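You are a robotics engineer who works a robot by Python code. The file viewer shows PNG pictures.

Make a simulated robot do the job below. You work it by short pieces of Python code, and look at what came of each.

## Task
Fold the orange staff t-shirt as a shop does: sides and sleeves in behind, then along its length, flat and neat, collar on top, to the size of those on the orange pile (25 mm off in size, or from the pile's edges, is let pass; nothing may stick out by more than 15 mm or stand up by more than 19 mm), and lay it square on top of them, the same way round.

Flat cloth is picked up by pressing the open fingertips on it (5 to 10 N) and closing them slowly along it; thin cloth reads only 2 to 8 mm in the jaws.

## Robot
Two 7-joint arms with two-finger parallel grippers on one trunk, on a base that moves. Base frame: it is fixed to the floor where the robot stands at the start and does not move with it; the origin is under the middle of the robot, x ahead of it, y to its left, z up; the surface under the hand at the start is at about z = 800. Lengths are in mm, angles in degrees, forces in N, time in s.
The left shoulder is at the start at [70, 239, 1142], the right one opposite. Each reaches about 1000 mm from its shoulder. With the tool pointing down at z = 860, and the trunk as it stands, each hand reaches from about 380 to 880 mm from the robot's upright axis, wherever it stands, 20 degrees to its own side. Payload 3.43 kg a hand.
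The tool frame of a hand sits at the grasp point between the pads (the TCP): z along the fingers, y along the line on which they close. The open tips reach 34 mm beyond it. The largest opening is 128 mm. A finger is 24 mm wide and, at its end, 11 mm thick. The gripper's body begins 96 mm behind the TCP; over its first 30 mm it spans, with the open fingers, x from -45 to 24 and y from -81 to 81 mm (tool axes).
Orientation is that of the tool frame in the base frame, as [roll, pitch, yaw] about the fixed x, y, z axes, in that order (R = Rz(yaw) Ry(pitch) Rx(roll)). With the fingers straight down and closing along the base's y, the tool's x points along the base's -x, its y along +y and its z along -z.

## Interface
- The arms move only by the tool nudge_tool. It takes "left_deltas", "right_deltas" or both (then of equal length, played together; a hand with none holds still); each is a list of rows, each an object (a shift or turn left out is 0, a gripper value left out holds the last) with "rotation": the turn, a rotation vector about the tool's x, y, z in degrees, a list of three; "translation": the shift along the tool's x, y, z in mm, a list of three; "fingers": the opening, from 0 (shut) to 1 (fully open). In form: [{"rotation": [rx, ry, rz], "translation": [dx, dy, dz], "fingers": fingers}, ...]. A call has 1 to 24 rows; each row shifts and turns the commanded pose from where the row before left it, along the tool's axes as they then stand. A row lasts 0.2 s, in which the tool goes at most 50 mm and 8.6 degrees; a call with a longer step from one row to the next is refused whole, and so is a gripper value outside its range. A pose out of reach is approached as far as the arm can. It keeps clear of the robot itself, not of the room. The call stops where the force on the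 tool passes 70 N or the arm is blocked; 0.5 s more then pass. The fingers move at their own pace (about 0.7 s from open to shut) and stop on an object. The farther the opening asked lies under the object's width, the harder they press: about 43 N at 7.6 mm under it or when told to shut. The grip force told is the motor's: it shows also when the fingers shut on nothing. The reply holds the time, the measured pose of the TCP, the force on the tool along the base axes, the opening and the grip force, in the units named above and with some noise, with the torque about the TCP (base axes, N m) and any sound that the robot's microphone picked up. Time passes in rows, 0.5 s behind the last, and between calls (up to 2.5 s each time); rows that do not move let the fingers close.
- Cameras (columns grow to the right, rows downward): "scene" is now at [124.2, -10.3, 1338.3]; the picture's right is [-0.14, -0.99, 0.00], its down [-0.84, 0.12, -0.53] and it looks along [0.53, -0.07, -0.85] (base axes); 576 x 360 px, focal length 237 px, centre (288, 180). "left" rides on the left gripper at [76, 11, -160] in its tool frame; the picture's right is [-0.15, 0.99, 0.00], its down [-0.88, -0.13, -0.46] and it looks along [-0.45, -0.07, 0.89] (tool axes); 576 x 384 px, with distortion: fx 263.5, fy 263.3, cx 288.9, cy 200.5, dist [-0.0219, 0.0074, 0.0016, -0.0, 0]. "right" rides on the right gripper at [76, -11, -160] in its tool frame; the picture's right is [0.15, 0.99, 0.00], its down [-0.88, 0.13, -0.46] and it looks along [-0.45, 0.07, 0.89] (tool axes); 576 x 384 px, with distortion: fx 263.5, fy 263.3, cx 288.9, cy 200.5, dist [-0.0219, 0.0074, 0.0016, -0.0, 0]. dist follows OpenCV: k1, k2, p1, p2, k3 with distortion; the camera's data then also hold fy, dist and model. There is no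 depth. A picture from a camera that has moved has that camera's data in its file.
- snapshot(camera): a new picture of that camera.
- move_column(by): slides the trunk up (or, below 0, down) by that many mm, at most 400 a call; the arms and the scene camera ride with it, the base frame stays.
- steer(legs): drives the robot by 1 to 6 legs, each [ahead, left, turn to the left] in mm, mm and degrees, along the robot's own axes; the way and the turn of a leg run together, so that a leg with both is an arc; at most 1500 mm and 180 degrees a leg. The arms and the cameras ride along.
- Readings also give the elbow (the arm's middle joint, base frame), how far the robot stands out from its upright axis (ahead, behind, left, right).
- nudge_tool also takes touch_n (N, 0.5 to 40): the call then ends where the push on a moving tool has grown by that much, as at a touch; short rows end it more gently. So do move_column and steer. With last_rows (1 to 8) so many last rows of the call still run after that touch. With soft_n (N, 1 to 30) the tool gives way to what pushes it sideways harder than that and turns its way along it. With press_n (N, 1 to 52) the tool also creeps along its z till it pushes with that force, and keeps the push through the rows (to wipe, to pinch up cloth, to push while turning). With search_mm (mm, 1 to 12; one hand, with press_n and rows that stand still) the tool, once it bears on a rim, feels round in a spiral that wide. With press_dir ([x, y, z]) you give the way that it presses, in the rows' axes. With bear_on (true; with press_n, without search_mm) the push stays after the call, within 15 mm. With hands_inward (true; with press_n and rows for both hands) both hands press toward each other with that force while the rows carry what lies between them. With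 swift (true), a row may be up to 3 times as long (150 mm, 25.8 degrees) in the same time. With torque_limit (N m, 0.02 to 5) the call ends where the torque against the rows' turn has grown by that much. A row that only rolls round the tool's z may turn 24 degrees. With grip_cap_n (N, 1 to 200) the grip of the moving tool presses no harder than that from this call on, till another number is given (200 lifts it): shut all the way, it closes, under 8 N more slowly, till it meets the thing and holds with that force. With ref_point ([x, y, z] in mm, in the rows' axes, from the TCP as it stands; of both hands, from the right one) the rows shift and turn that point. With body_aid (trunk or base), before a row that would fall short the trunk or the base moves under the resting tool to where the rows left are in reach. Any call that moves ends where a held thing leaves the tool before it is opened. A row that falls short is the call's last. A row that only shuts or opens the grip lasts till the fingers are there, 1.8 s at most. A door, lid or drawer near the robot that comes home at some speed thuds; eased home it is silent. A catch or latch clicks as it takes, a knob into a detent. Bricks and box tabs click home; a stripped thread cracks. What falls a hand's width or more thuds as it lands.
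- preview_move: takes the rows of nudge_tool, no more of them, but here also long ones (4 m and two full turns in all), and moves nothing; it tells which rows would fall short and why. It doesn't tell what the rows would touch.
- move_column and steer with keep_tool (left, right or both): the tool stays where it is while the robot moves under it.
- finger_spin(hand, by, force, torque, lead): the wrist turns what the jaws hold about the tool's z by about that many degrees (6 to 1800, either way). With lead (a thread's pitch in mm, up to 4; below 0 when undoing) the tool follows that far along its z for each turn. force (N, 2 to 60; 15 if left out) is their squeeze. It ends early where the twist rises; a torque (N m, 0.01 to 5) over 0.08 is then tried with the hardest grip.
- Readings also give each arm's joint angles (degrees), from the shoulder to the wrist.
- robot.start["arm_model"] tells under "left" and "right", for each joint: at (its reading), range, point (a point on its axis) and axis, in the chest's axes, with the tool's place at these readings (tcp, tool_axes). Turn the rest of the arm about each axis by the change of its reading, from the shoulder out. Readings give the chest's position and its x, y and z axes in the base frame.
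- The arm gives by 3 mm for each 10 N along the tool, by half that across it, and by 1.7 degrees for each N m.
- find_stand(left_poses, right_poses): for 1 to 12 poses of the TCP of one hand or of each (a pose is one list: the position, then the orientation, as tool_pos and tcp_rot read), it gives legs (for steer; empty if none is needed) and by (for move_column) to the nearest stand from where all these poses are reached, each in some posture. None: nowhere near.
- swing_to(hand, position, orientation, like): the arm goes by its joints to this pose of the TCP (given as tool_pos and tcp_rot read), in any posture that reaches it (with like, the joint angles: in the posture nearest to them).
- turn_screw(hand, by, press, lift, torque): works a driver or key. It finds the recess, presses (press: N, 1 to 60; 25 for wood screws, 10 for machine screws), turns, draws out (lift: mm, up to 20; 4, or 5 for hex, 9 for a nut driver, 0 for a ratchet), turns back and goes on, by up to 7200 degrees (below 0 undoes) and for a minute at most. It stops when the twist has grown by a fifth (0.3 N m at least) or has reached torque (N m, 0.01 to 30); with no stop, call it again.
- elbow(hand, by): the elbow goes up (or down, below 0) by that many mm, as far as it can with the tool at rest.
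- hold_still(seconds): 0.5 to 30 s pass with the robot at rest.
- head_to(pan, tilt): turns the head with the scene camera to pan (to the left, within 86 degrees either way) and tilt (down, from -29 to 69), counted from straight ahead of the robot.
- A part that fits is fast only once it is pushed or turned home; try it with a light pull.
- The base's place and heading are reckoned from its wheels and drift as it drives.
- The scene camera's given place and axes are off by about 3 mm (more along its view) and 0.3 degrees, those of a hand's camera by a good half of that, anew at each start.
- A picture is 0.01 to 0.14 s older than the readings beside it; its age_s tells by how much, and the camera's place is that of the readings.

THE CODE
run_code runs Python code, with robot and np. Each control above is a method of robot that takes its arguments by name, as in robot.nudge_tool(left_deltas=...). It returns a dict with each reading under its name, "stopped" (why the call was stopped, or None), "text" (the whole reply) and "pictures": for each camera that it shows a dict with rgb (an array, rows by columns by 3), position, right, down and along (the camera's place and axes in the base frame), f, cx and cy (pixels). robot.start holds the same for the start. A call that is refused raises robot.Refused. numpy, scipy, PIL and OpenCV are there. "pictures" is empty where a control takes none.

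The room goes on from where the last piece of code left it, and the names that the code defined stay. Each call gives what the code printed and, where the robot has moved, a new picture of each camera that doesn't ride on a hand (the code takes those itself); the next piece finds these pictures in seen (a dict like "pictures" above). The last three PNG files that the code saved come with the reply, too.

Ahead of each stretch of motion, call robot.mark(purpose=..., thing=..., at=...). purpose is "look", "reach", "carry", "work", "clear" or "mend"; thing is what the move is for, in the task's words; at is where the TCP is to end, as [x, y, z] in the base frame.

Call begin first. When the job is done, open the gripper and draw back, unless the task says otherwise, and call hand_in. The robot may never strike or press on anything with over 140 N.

Request:
begin()

```text
The code runs in /workdir/runs/start0.
time: 0.0
left_tool_pos: [570.3, 153.2, 1122.3]
left_tcp_rot: [-180.0, -0.2, 180.0]
left_contact_force: [0.0, 0.0, 0.0]
left_wrist_torque: [0.0, 0.0, 0.0]
left_width: 128.0
left_gripper_force: 0.1
left_joint angles: [104.7, 32.6, -76.6, 99.6, 106.5, -108.4, 71.1]
left_elbow: [434.0, 443.0, 1246.0]
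right_tool_pos: [480.4, -278.7, 1044.5]
right_tcp_rot: [-179.9, -0.2, -179.9]
right_contact_force: [0.0, 0.0, 0.0]
right_wrist_torque: [0.0, 0.0, 0.0]
right_width: 128.0
right_gripper_force: 0.0
right_joint angles: [84.7, 51.5, -57.9, 122.8, -77.0, 115.2, -106.8]
right_elbow: [359.0, -557.0, 1133.0]
trunk travel left (down, up): [-623.0, 317.0]
robot x, y, heading: [0.1, 0.6, -0.1]
stands out: [620.0, 300.0, 520.0, 640.0]
chest position: [4.7, -0.6, 1142.1]
chest axes: [[1.0, 0.0, -0.0041], [0.0, 1.0, 0.0005], [0.0041, -0.0005, 1.0]]
head pan, tilt: [-8.0, 57.6]
at 0 s; pictures: scene
```

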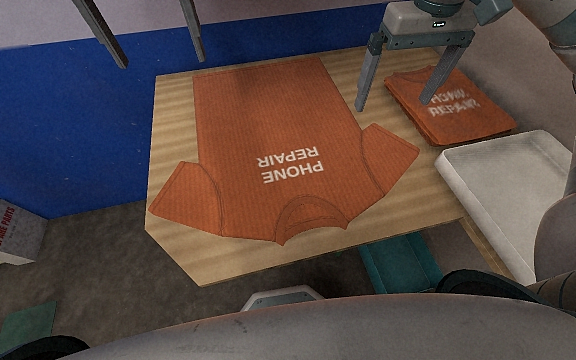

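```python
from PIL import Image
import cv2, json
print({k:v for k,v in robot.start.items() if k not in('pictures',)})
P={}
for c in ['scene','left','right']:
    r=robot.snapshot(camera=c)
    p=r['pictures'][c]; P[c]=p
    print(c,{k:v for k,v in p.items() if k!='rgb'})
    Image.fromarray(p['rgb']).resize((p['rgb'].shape[1]*2,p['rgb'].shape[0]*2),Image.LANCZOS).save(f's0_{c}.png')
```

```text
{'stopped': None, 'text': 'time: 0.0\nleft_tool_pos: [570.3, 153.2, 1122.3]\nleft_tcp_rot: [-180.0, -0.2, 180.0]\nleft_contact_force: [0.0, 0.0, 0.0]\nleft_wrist_torque: [0.0, 0.0, 0.0]\nleft_width: 128.0\nleft_gripper_force: 0.1\nleft_joint angles: [104.7, 32.6, -76.6, 99.6, 106.5, -108.4, 71.1]\nleft_elbow: [434.0, 443.0, 1246.0]\nright_tool_pos: [480.4, -278.7, 1044.5]\nright_tcp_rot: [-179.9, -0.2, -179.9]\nright_contact_force: [0.0, 0.0, 0.0]\nright_wrist_torque: [0.0, 0.0, 0.0]\nright_width: 128.0\nright_gripper_force: 0.0\nright_joint angles: [84.7, 51.5, -57.9, 122.8, -77.0, 115.2, -106.8]\nright_elbow: [359.0, -557.0, 1133.0]\ntrunk travel left (down, up): [-623.0, 317.0]\nrobot x, y, heading: [0.1, 0.6, -0.1]\nstands out: [620.0, 300.0, 520.0, 640.0]\nchest position: [4.7, -0.6, 1142.1]\nchest axes: [[1.0, 0.0, -0.0041], [0.0, 1.0, 0.0005], [0.0041, -0.0005, 1.0]]\nhead pan, tilt: [-8.0, 57.6]', 'time': 0.0, 'left_tool_pos': [570.3, 153.2, 1122.3], 'left_tcp_rot': [-180.0, -0.2, 180.0], 'left_contact_force': [0.0, 0.0, 0.0], 'left_wrist_torque': [0.0, 0.0, 0.0], 'left_width': 128.0, 'left_gripper_force': 0.1, 'left_joint angles': [104.7, 32.6, -76.6, 99.6, 106.5, -108.4, 71.1], 'left_elbow': [434.0, 443.0, 1246.0], 'right_tool_pos': [480.4, -278.7, 1044.5], 'right_tcp_rot': [-179.9, -0.2, -179.9], 'right_contact_force': [0.0, 0.0, 0.0], 'right_wrist_torque': [0.0, 0.0,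 0.0], 'right_width': 128.0, 'right_gripper_force': 0.0, 'right_joint angles': [84.7, 51.5, -57.9, 122.8, -77.0, 115.2, -106.8], 'right_elbow': [359.0, -557.0, 1133.0], 'trunk travel left (down, up)': [-623.0, 317.0], 'robot x, y, heading': [0.1, 0.6, -0.1], 'stands out': [620.0, 300.0, 520.0, 640.0], 'chest position': [4.7, -0.6, 1142.1], 'chest axes': [[1.0, 0.0, -0.0041], [0.0, 1.0, 0.0005], [0.0041, -0.0005, 1.0]], 'head pan, tilt': [-8.0, 57.6], 'arm_model': {'left': {'at': [104.67, 32.56, -76.59, 99.59, 106.46, -108.43, 71.14], 'range': [[-66.0, 170.0], [-23.0, 147.0], [-147.0, 147.0], [2.0, 144.0], [-164.0, 164.0], [-115.0, 115.0], [-172.0, 172.0]], 'point': [[65.3, 163.9, 0.5], [65.3, 240.1, 0.5], [170.0, 309.2, 28.3], [428.8, 443.9, 105.0], [490.2, 360.1, 148.2], [559.9, 154.5, 221.0], [560.1, 154.5, 166.0]], 'axis': [[0.0, -1.0, 0.0005], [-0.2572, 0.0005, 0.9663], [-0.8145, -0.5383, -0.2165], [0.3709, -0.196, -0.9078], [-0.3042, 0.8979, -0.3182], [-0.9466, -0.3225, -0.0049], [-0.0053, 0.0004, 1.0]], 'slides': [False, False, False, False, False, False, False], 'tcp': [561.1, 154.5, -15.0], 'tool_axes': [[-1.0, 0.0008, -0.0053], [0.0008, 1.0, -0.0004], [0.0053, -0.0004, -1.0]]}, 'right': {'at': [84.72, 51.49, -57.87, 122.79, -76.97, 115.22, -106.81], 'range': [[-66.0, 170.0], [-23.0, 147.0], [-147.0, 147.0], [2.0, 144.0], [-164.0, 164.0], [-115.0, 115.0], [-172.0, 172.0]], 'point': [[65.3, -162.7, 0.7], [65.3, -238.8, 0.8], [145.0, -339.4, -6.2], [354.1, -556.8, -7.1], [411.5, -475.5, 45.5], [470.6, -277.0, 142.9], [470.9, -277.1, 87.9]], 'axis': [[0.0, -1.0, 0.0005], [-0.0879, -0.0005, -0.9961], [0.6203, -0.7825, -0.0543], [-0.34, -0.3306, 0.8804], [0.2583, 0.8673, 0.4255], [-0.9576, 0.2879, -0.0057], [0.0052, -0.0023, -1.0]], 'slides': [False, False, False, False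, False, False, False], 'tcp': [471.8, -277.6, -93.1], 'tool_axes': [[-1.0, -0.0014, -0.0052], [-0.0013, 1.0, -0.0023], [0.0052, -0.0023, -1.0]]}}}
scene {'position': array([ 124.2,  -10.3, 1338.3]), 'right': array([-0.1389, -0.9903,  0.    ]), 'down': array([-0.8384,  0.1176, -0.5322]), 'along': array([ 0.527 , -0.0739, -0.8466]), 'f': 236.8, 'cx': 288.0, 'cy': 180.0, 'age_s': 0.068}
left {'position': array([ 494.9,  164.5, 1282.2]), 'right': array([ 1.474e-01,  9.891e-01, -3.000e-04]), 'down': array([ 0.882 , -0.1313,  0.4526]), 'along': array([ 0.4476, -0.0669, -0.8918]), 'f': 263.5, 'cx': 288.9, 'cy': 200.5, 'fy': 263.3, 'dist': array([-0.0219,  0.0074,  0.0016, -0.    ,  0.    ]), 'model': 'radial', 'age_s': 0.075}
right {'position': array([ 404.4, -289.7, 1203.9]), 'right': array([-1.477e-01,  9.890e-01, -8.000e-04]), 'down': array([0.882 , 0.1321, 0.4524]), 'along': array([ 0.4475,  0.0661, -0.8918]), 'f': 263.5, 'cx': 288.9, 'cy': 200.5, 'fy': 263.3, 'dist': array([-0.0219,  0.0074,  0.0016, -0.    ,  0.    ]), 'model': 'radial', 'age_s': 0.092}
at 0 s; pictures: s0_scene.png, s0_left.png, s0_right.png
```

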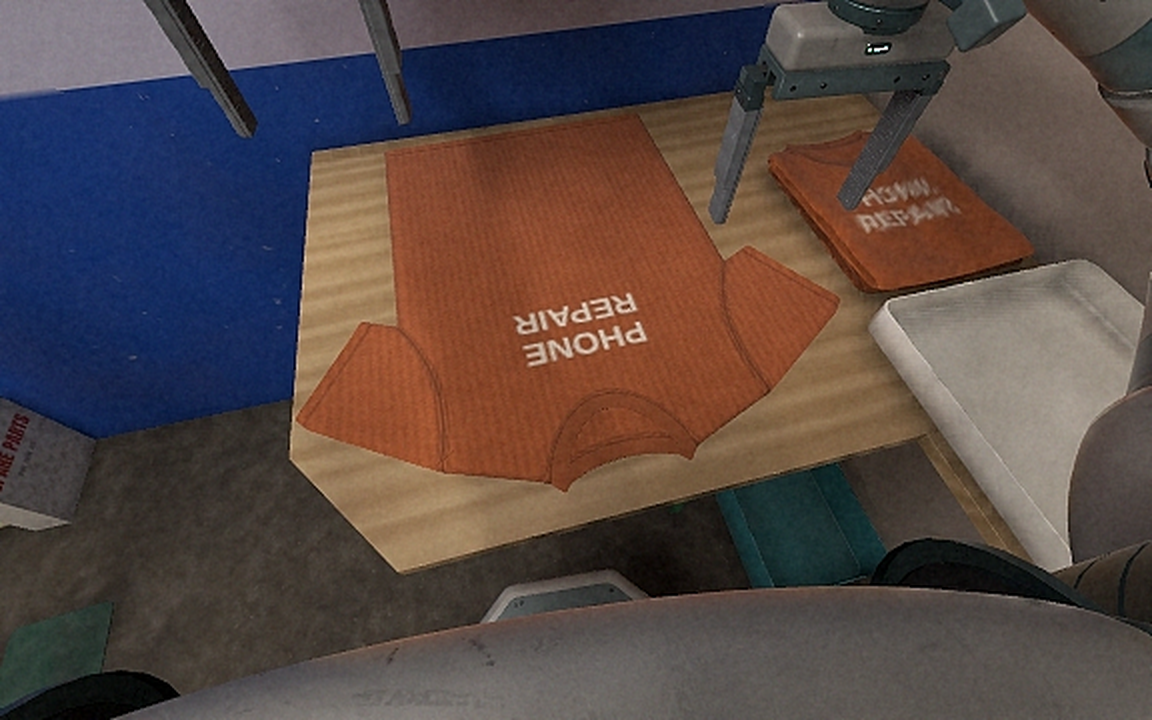

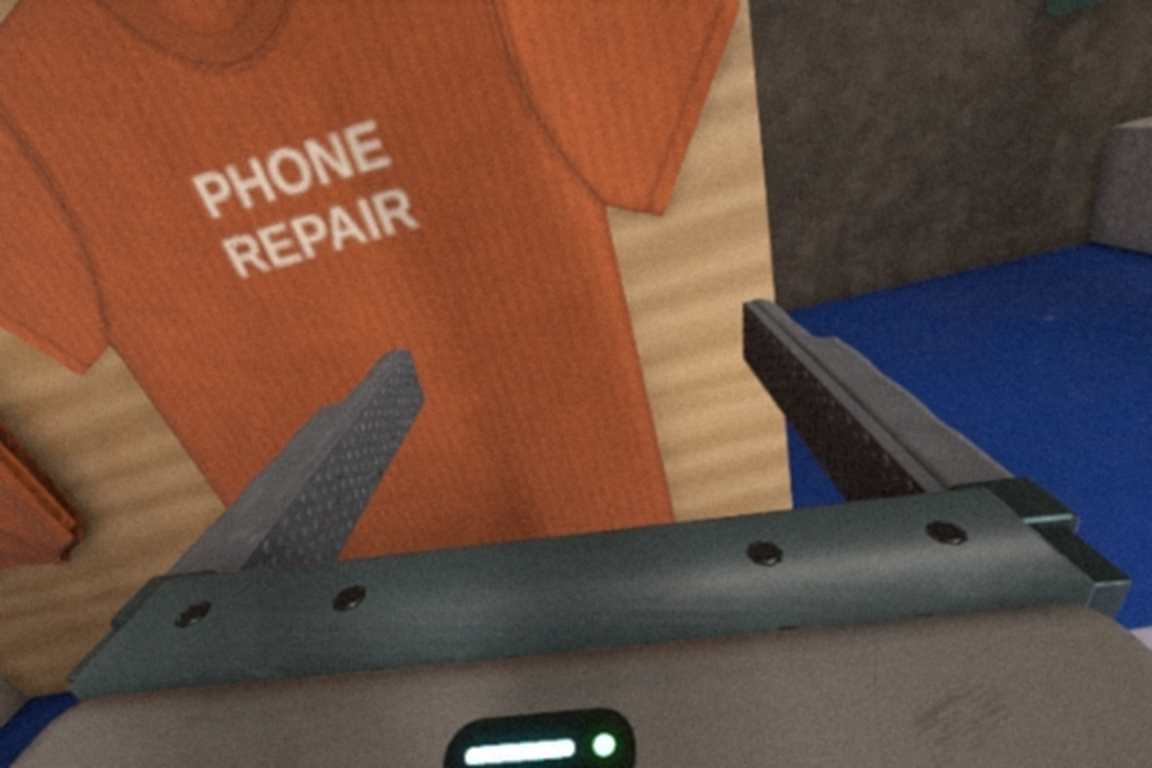

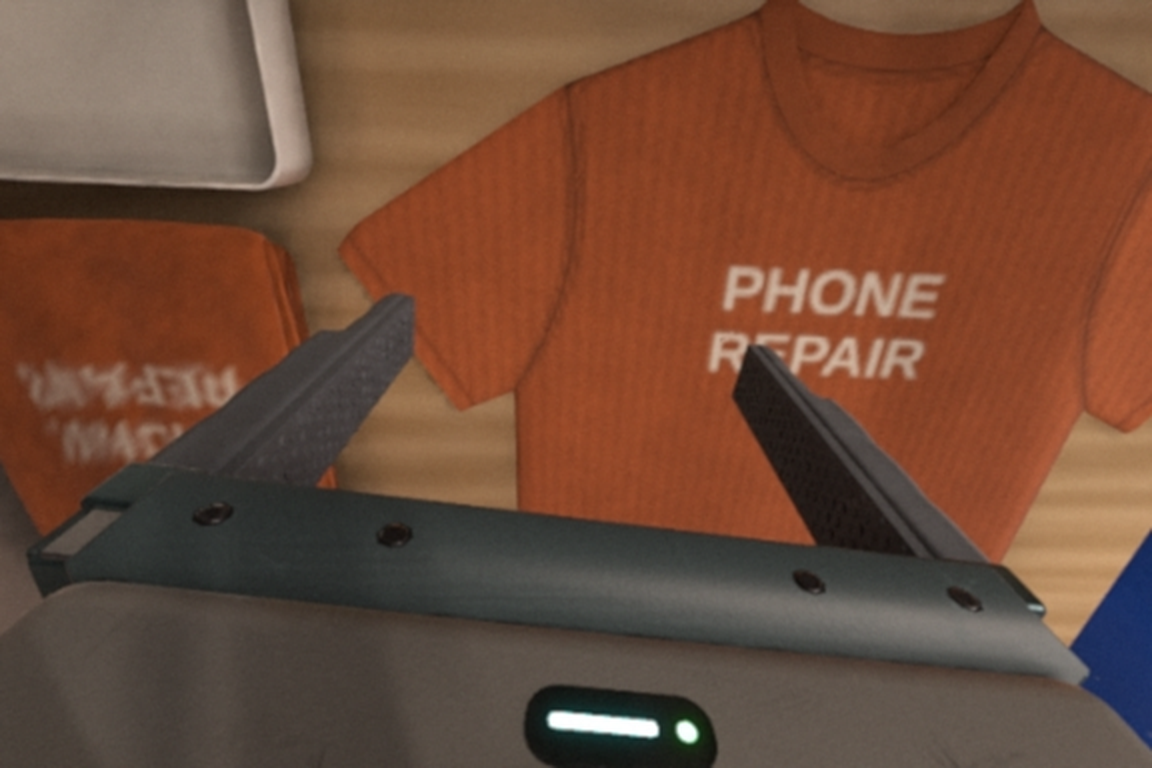

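```python
def proj(p,X):
    X=np.asarray(X,float); d=X-np.asarray(p['position'])
    x=d@np.asarray(p['right']); y=d@np.asarray(p['down']); z=d@np.asarray(p['along'])
    z=np.where(z<1,1e-3,z)
    x=x/z;y=y/z
    if 'dist' in p and p['dist'] is not None:
        k1,k2,p1,p2,k3=p['dist']; r2=np.minimum(x*x+y*y,4)
        s=1+k1*r2+k2*r2**2+k3*r2**3
        x,y=x*s+2*p1*x*y+p2*(r2+2*x*x), y*s+p1*(r2+2*y*y)+2*p2*x*y
    return np.stack([p['f']*x+p['cx'],p.get('fy',p['f'])*y+p['cy']],-1)
def ray(p,u,v):
    x=(u-p['cx'])/p['f'];y=(v-p['cy'])/p.get('fy',p['f'])
    if 'dist' in p and p['dist'] is not None:
        K=np.array([[p['f'],0,p['cx']],[0,p.get('fy',p['f']),p['cy']],[0,0,1.]])
        x,y=cv2.undistortPoints(np.array([[[u,v]]],float),K,np.array(p['dist'],float))[0,0]
    d=x*np.asarray(p['right'])+y*np.asarray(p['down'])+np.asarray(p['along'])
    return np.asarray(p['position'],float),d/np.linalg.norm(d)
def back(p,u,v,z=800):
    o,d=ray(p,u,v); return o+d*(z-o[2])/d[2]
def tri(obs):
    A=np.zeros((3,3));b=np.zeros(3)
    for p,u,v in obs:
        o,d=ray(p,u,v);M=np.eye(3)-np.outer(d,d);A+=M;b+=M@o
    X=np.linalg.solve(A,b)
    return X,[np.round(proj(p,X)-[u,v],1) for p,u,v in obs]
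def ortho(p,z=800,xr=(200,1100),yr=(-850,500),s=1.0,name=None,grid=50,gain=1.2):
    xs=np.arange(xr[1],xr[0],-1/s);ys=np.arange(yr[1],yr[0],-1/s)
    X,Y=np.meshgrid(xs,ys,indexing='ij')
    uv=proj(p,np.stack([X,Y,np.full_like(X,z)],-1)).astype(np.float32)
    im=cv2.remap(p['rgb'],uv[...,0],uv[...,1],cv2.INTER_CUBIC)
    im=np.clip(im*gain,0,255).astype(np.uint8)
    if grid:
        ov=im.copy()
        for x in range(int(np.ceil(xr[0]/grid))*grid,xr[1],grid):
            r=int(round((xr[1]-x)*s));cv2.line(ov,(0,r),(im.shape[1],r),(0,255,255),1)
        for y in range(int(np.ceil(yr[0]/grid))*grid,yr[1],grid):
            c=int(round((yr[1]-y)*s));cv2.line(ov,(c,0),(c,im.shape[0]),(0,255,255),1)
        im=cv2.addWeighted(ov,.22,im,.78,0)
        for x in range(int(np.ceil(xr[0]/grid))*grid,xr[1],grid):
            r=int(round((xr[1]-x)*s));cv2.putText(im,str(x),(2,r-2),0,.4,(255,255,0),1)
        for y in range(int(np.ceil(yr[0]/grid))*grid,yr[1],grid):
            c=int(round((yr[1]-y)*s));cv2.putText(im,str(y),(c+1,12),0,.38,(255,255,0),1)
    if name: Image.fromarray(im).save(name)
    return im
def avgsnap(c,n=6):
    ps=[robot.snapshot(camera=c)['pictures'][c] for _ in range(n)]
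    p=dict(ps[-1]);p['rgb']=np.mean([q['rgb'].astype(float) for q in ps],0).round().astype(np.uint8);return p
P0={c:avgsnap(c) for c in ['scene','left','right']}
for c in P0: ortho(P0[c],name=f'o_{c}.png')
```

```text
at 0 s; pictures: o_scene.png, o_left.png, o_right.png
```

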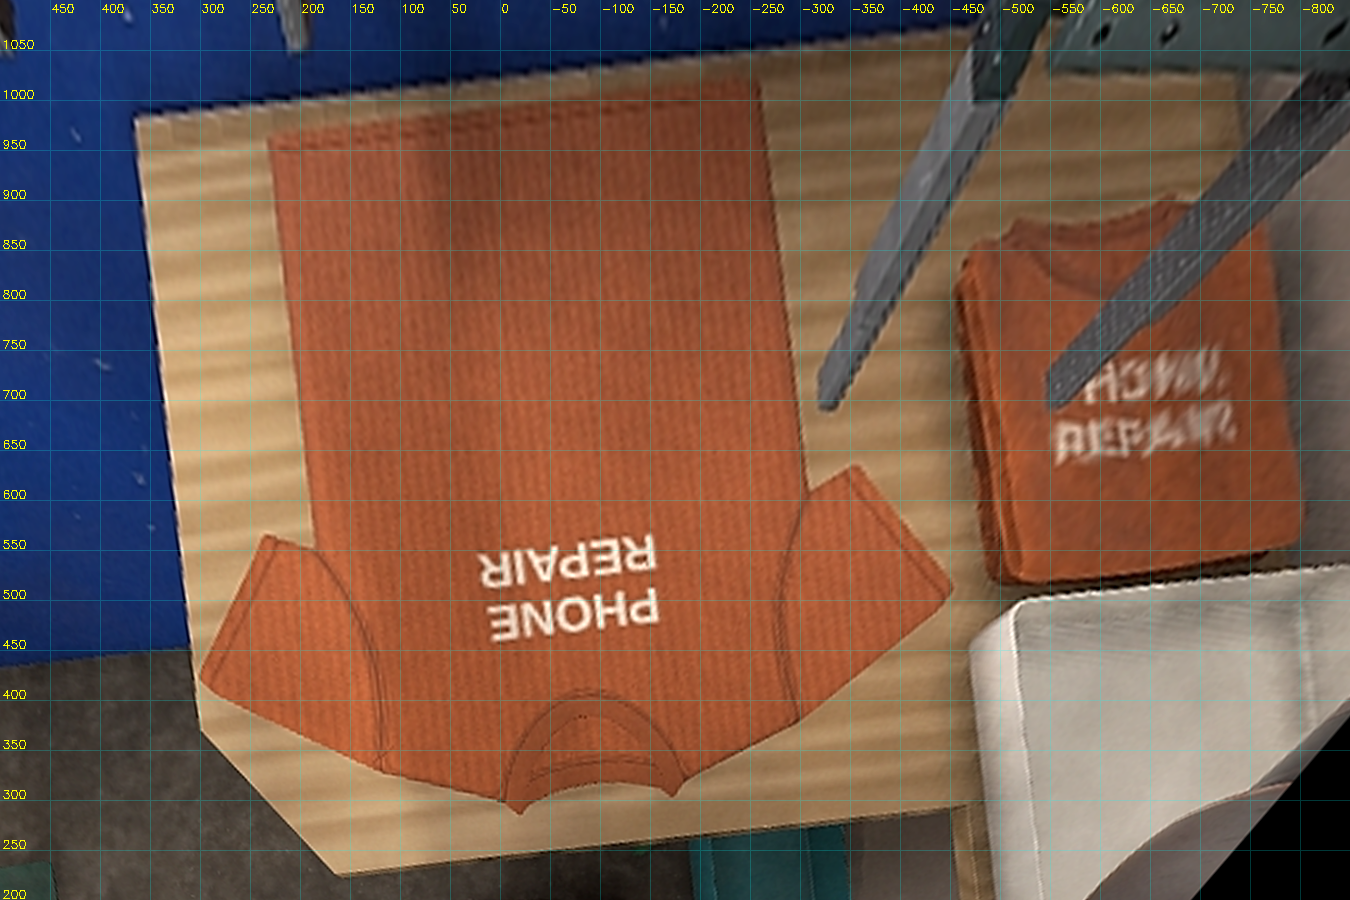

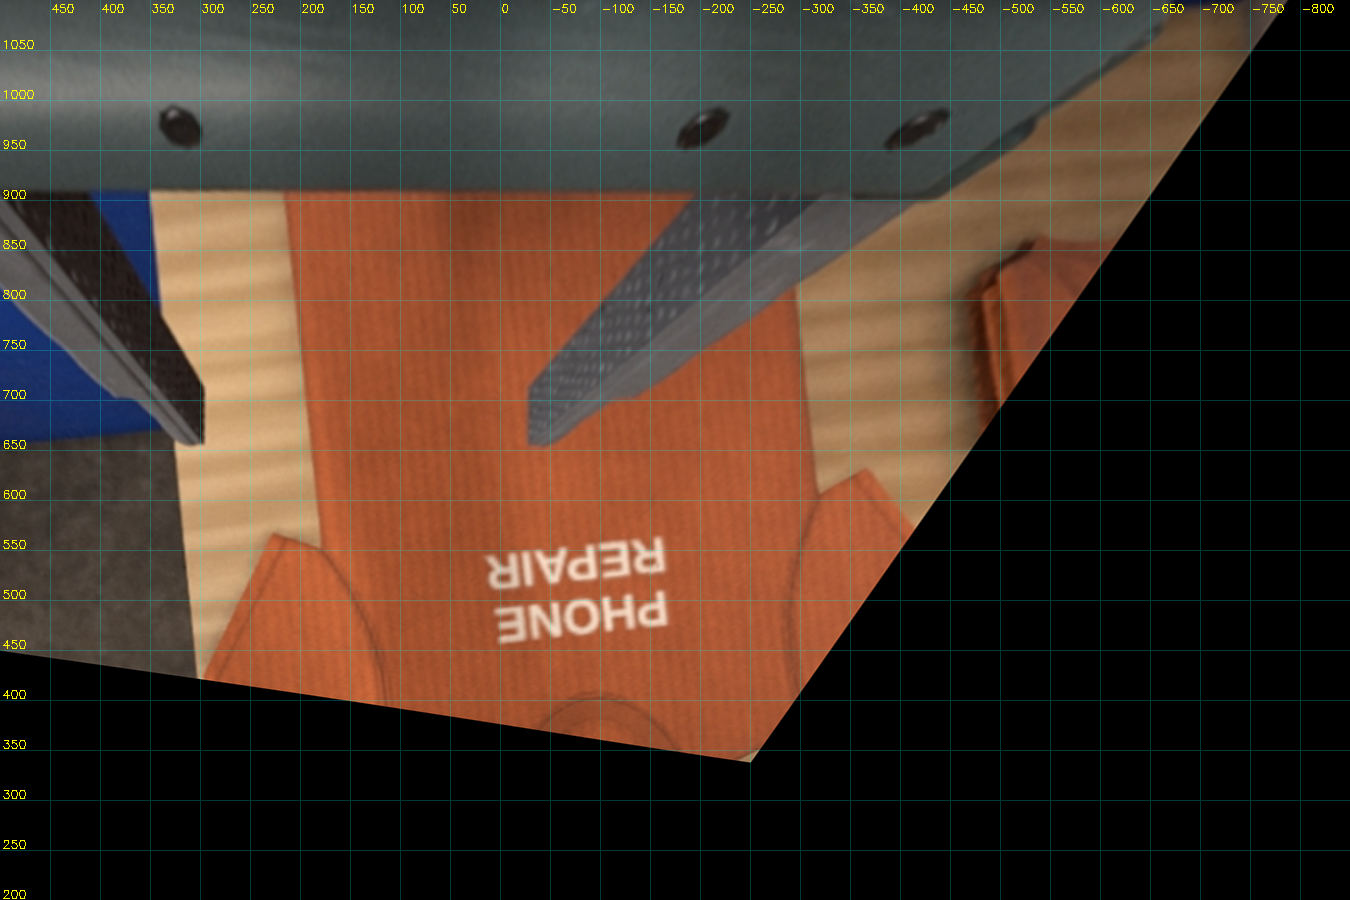

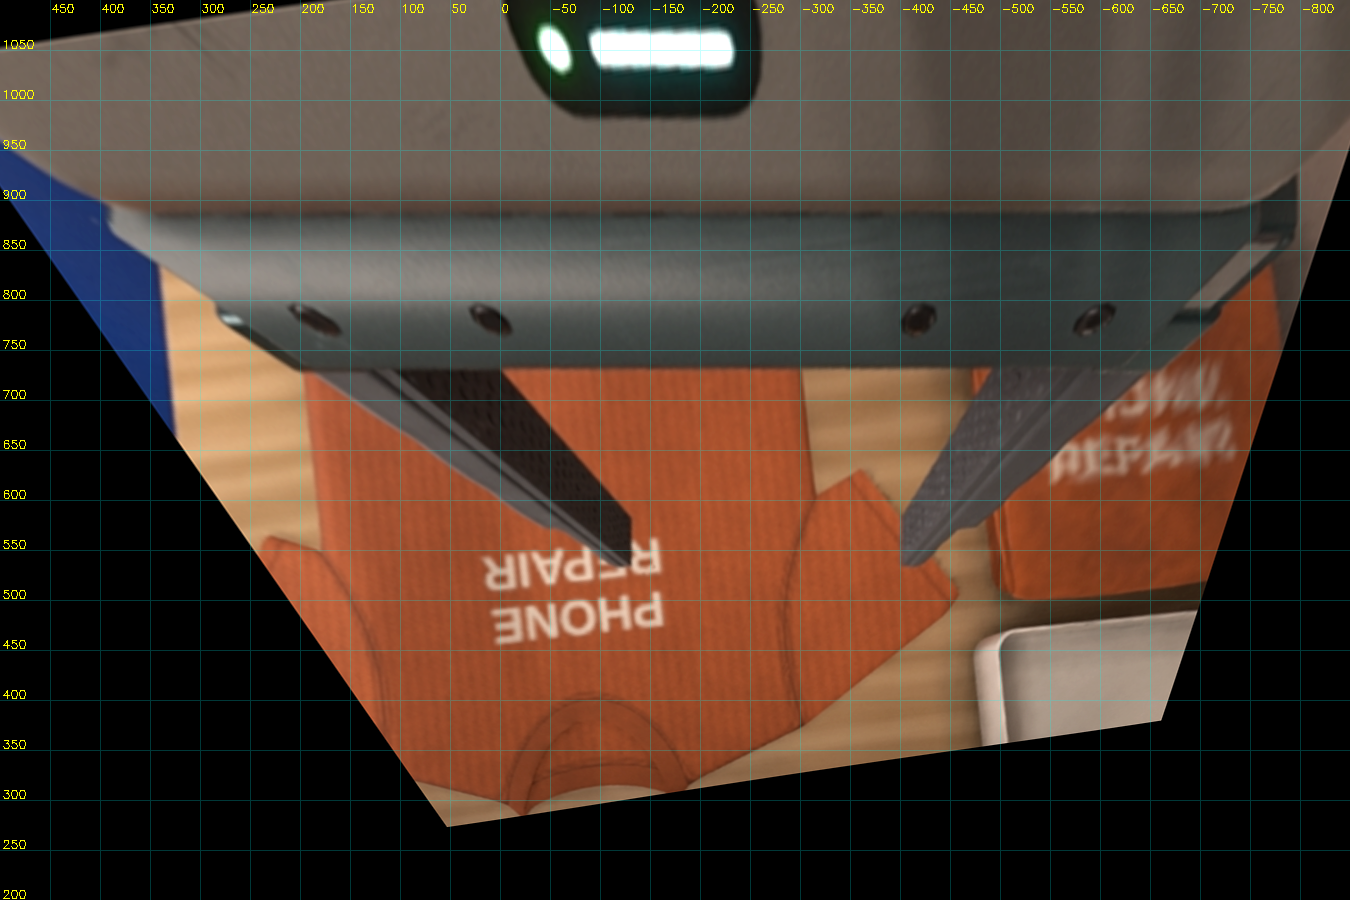

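```python
def crop(p,box,k,name,gain=1.3,tick=10):
    x0,y0,x1,y1=box
    im=cv2.resize(p['rgb'][y0:y1,x0:x1],None,fx=k,fy=k,interpolation=cv2.INTER_CUBIC)
    im=np.clip(im*gain,0,255).astype(np.uint8)
    for u in range((x0//tick+1)*tick,x1,tick):
        c=int((u-x0+.5)*k);cv2.line(im,(c,0),(c,8),(0,255,255),1);cv2.putText(im,str(u),(c-12,20),0,.38,(0,255,255),1)
    for v in range((y0//tick+1)*tick,y1,tick):
        c=int((v-y0+.5)*k);cv2.line(im,(0,c),(8,c),(0,255,255),1);cv2.putText(im,str(v),(10,c+4),0,.38,(0,255,255),1)
    Image.fromarray(im).save(name)
P0={c:avgsnap(c,16) for c in ['scene','left','right']}
crop(P0['scene'],(370,40,540,170),7,'a.png')
crop(P0['right'],(0,70,200,290),5,'b.png')
crop(P0['left'],(0,190,120,330),7,'c.png')
```

```text
at 0 s; pictures: a.png, b.png, c.png
```

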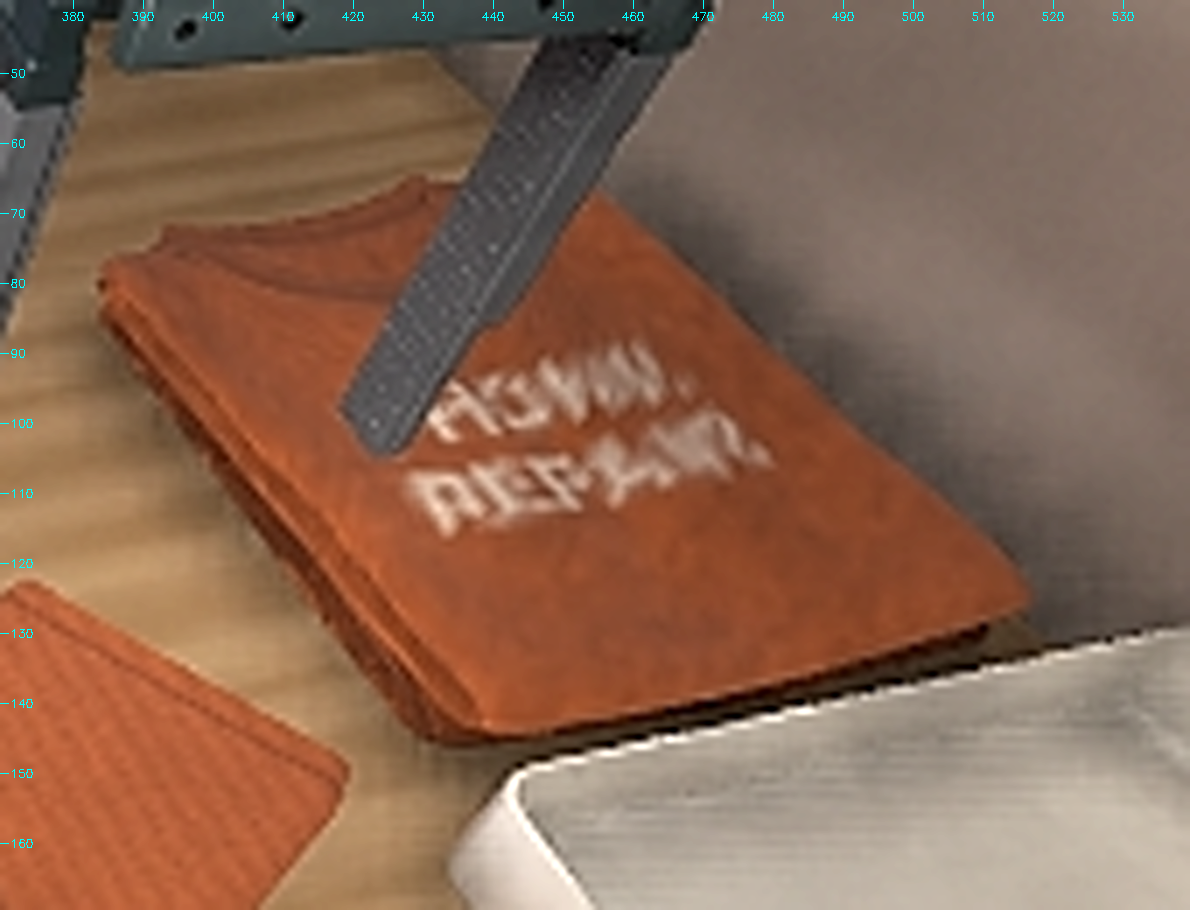

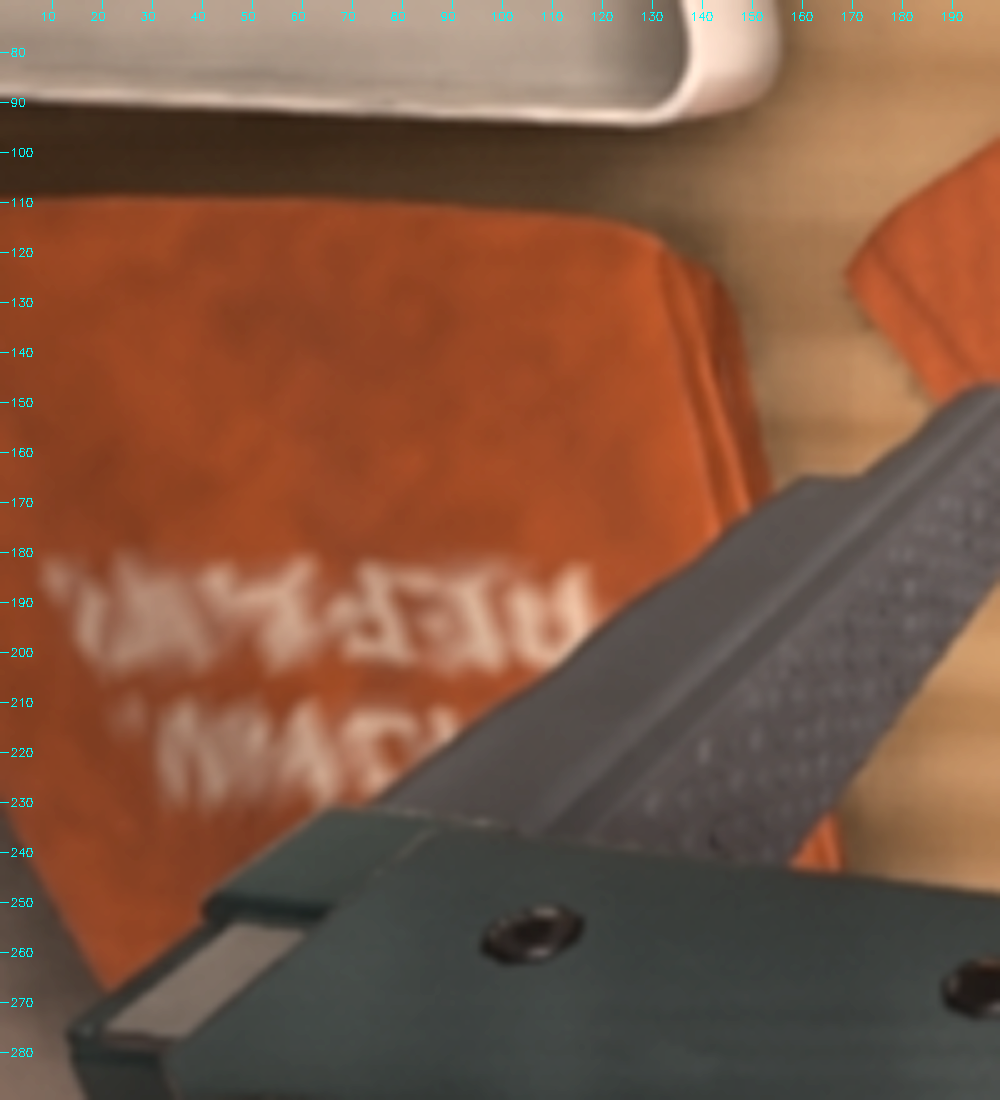

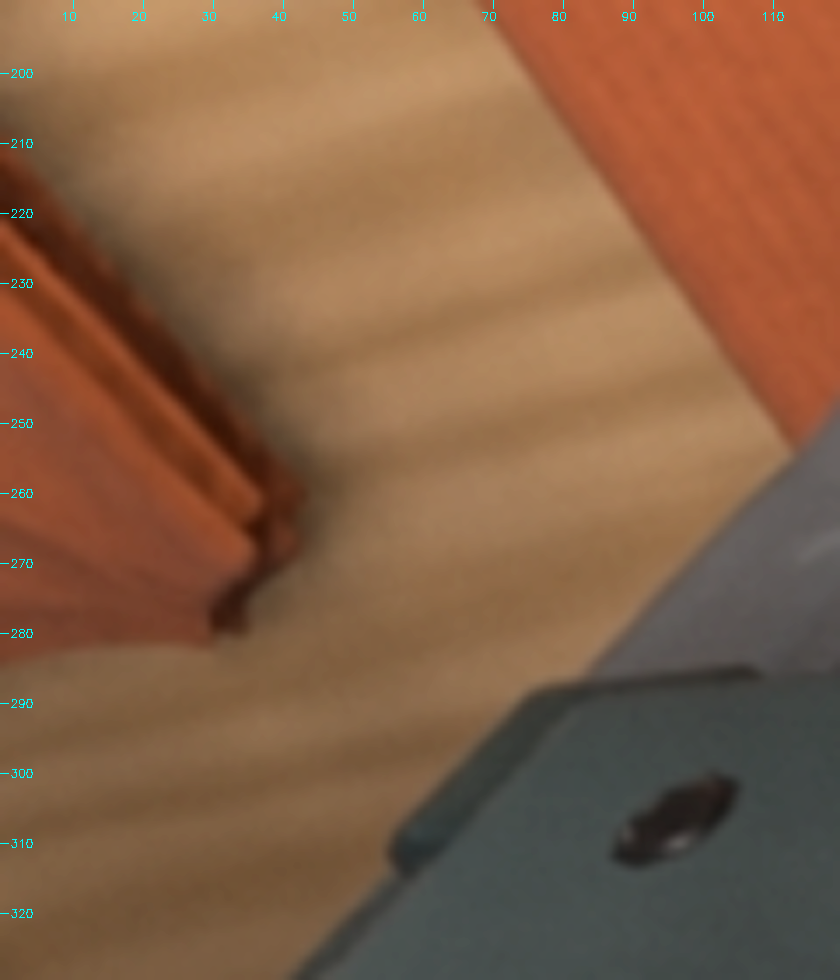

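```python
S,L,R=P0['scene'],P0['left'],P0['right']
print(tri([(S,439.5,143.5),(R,131,118)]))
print(tri([(S,393,72.5),(L,29.5,282)]))
print(tri([(S,385,77.5),(L,36,268)]))
print(tri([(S,433,115.5),(R,118,183)]))
print(tri([(S,478.5,105.5),(R,10,183)]))
print('tray',tri([(S,442.5,151),(R,134,92)]))
print('sleeve',tri([(S,419.5,150),(R,169,124)]))
for z in (830,840):
    print(z,[np.round(back(S,u,v,z)) for u,v in [(439.5,143.5),(516.5,125),(455,67),(429,65),(393,72.5),(385,77.5)]])
ortho(S,835,(400,950),(-850,-380),2,'a.png')
ortho(R,835,(400,950),(-850,-380),2,'b.png')
crop(S,(130,140,420,270),4,'c.png')
```

```text
(array([ 498.19707899, -493.03488657,  832.73228226]), [array([1.2, 0.2]), array([2.1, 1.4])])
(array([ 837.73686685, -488.56664914,  831.45750196]), [array([ 0.5, -0.9]), array([ 1.3, -1.3])])
(array([ 796.52093641, -438.62568047,  841.86942263]), [array([ 0.2, -0.3]), array([ 0.4, -0.4])])
(array([ 597.34060476, -518.6429697 ,  840.93610615]), [array([1.4, 0.4]), array([2.4, 1.6])])
(array([ 615.876298  , -673.32972556,  846.97405571]), [array([ 1.9, -0.3]), array([4.2, 0.8])])
tray (array([ 461.8047413 , -476.59511149,  846.77268715]), [array([1.8, 0.3]), array([3.2, 2.2])])
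sleeve (array([ 508.08816061, -455.91565372,  798.00759947]), [array([1.1, 0.4]), array([1.7, 1.5])])
830 [array([ 501., -493.,  830.]), array([ 537., -753.,  830.]), array([ 835., -721.,  830.]), array([ 860., -633.,  830.]), array([ 835., -486.,  830.]), array([ 811., -448.,  830.])]
840 [array([ 494., -483.,  840.]), array([ 529., -739.,  840.]), array([ 821., -707.,  840.]), array([ 846., -621.,  840.]), array([ 821., -477.,  840.]), array([ 798., -439.,  840.])]
at 0 s; pictures: a.png, b.png, c.png
```

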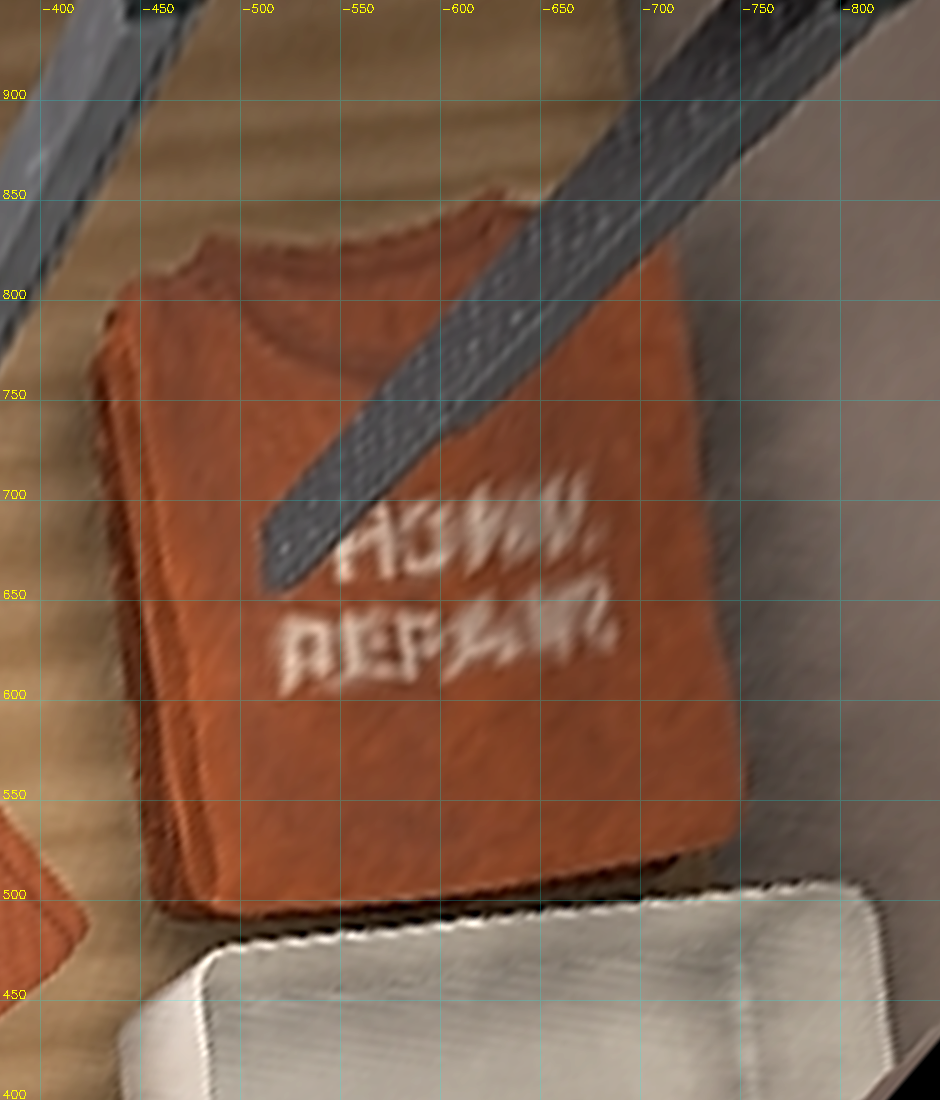

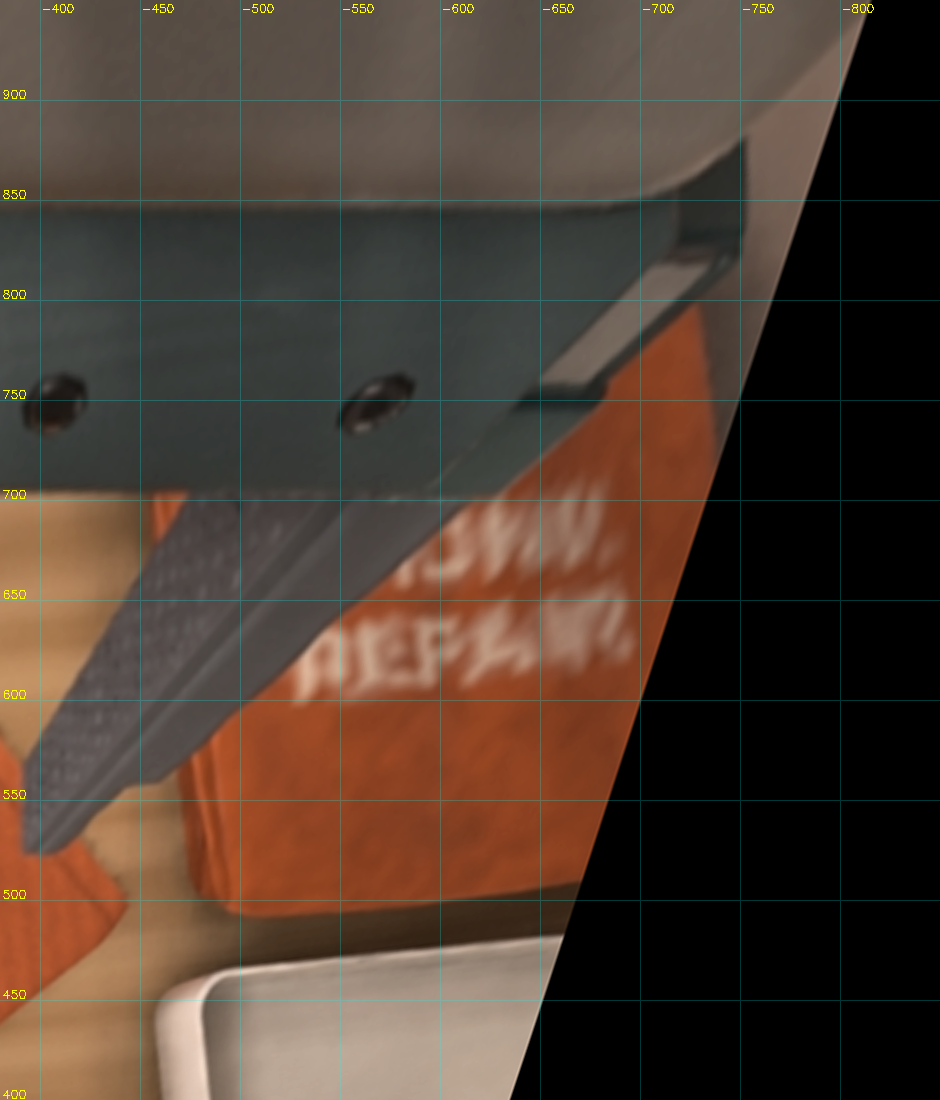

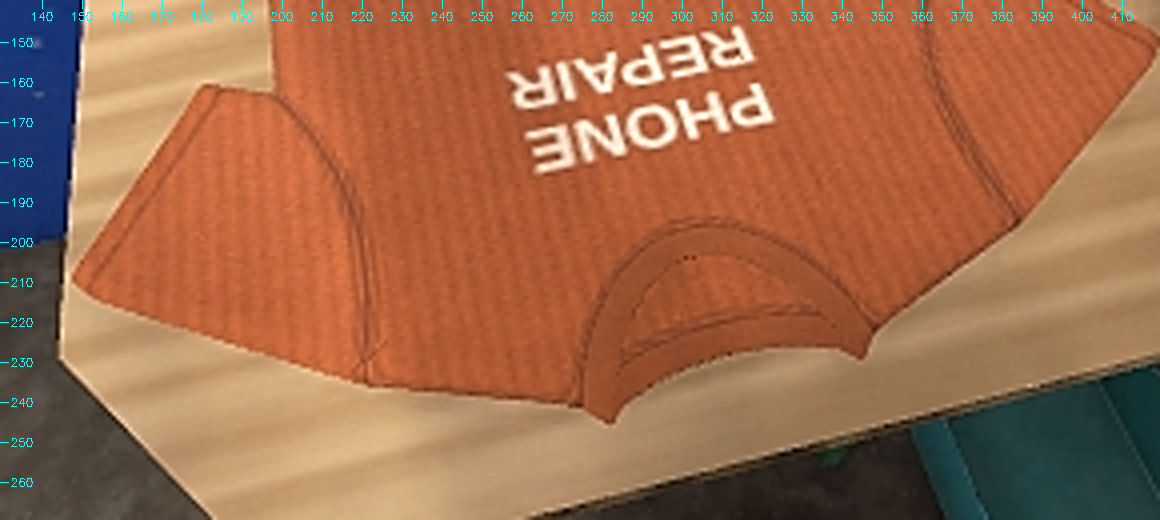

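```python
from scipy.spatial.transform import Rotation as Rot
from scipy.optimize import least_squares
TH=np.radians(6.5)
Rz=lambda a:Rot.from_euler('z',a,degrees=True).as_matrix()
Rx=lambda a:Rot.from_euler('x',a,degrees=True).as_matrix()
Ry=lambda a:Rot.from_euler('y',a,degrees=True).as_matrix()
RT=Rz(6.5)
def T2B(p): return np.asarray(p,float)@RT.T
def B2T(p): return np.asarray(p,float)@RT
def orthoT(p,z=800,ur=(200,1080),vr=(-900,400),s=1.0,name=None,grid=50,gain=1.25):
    q=dict(p)
    for k in('position','right','down','along'): q[k]=B2T(p[k])
    return ortho(q,z,ur,vr,s,name,grid,gain)
a=orthoT(S,801,(230,1050),(-560,300),1.4,'a.png')
b=orthoT(R,801,(230,750),(-560,300),1.4,'b.png')
c=orthoT(L,801,(300,950),(-560,300),1.4,'c.png')
```

```text
at 0 s; pictures: a.png, b.png, c.png
```

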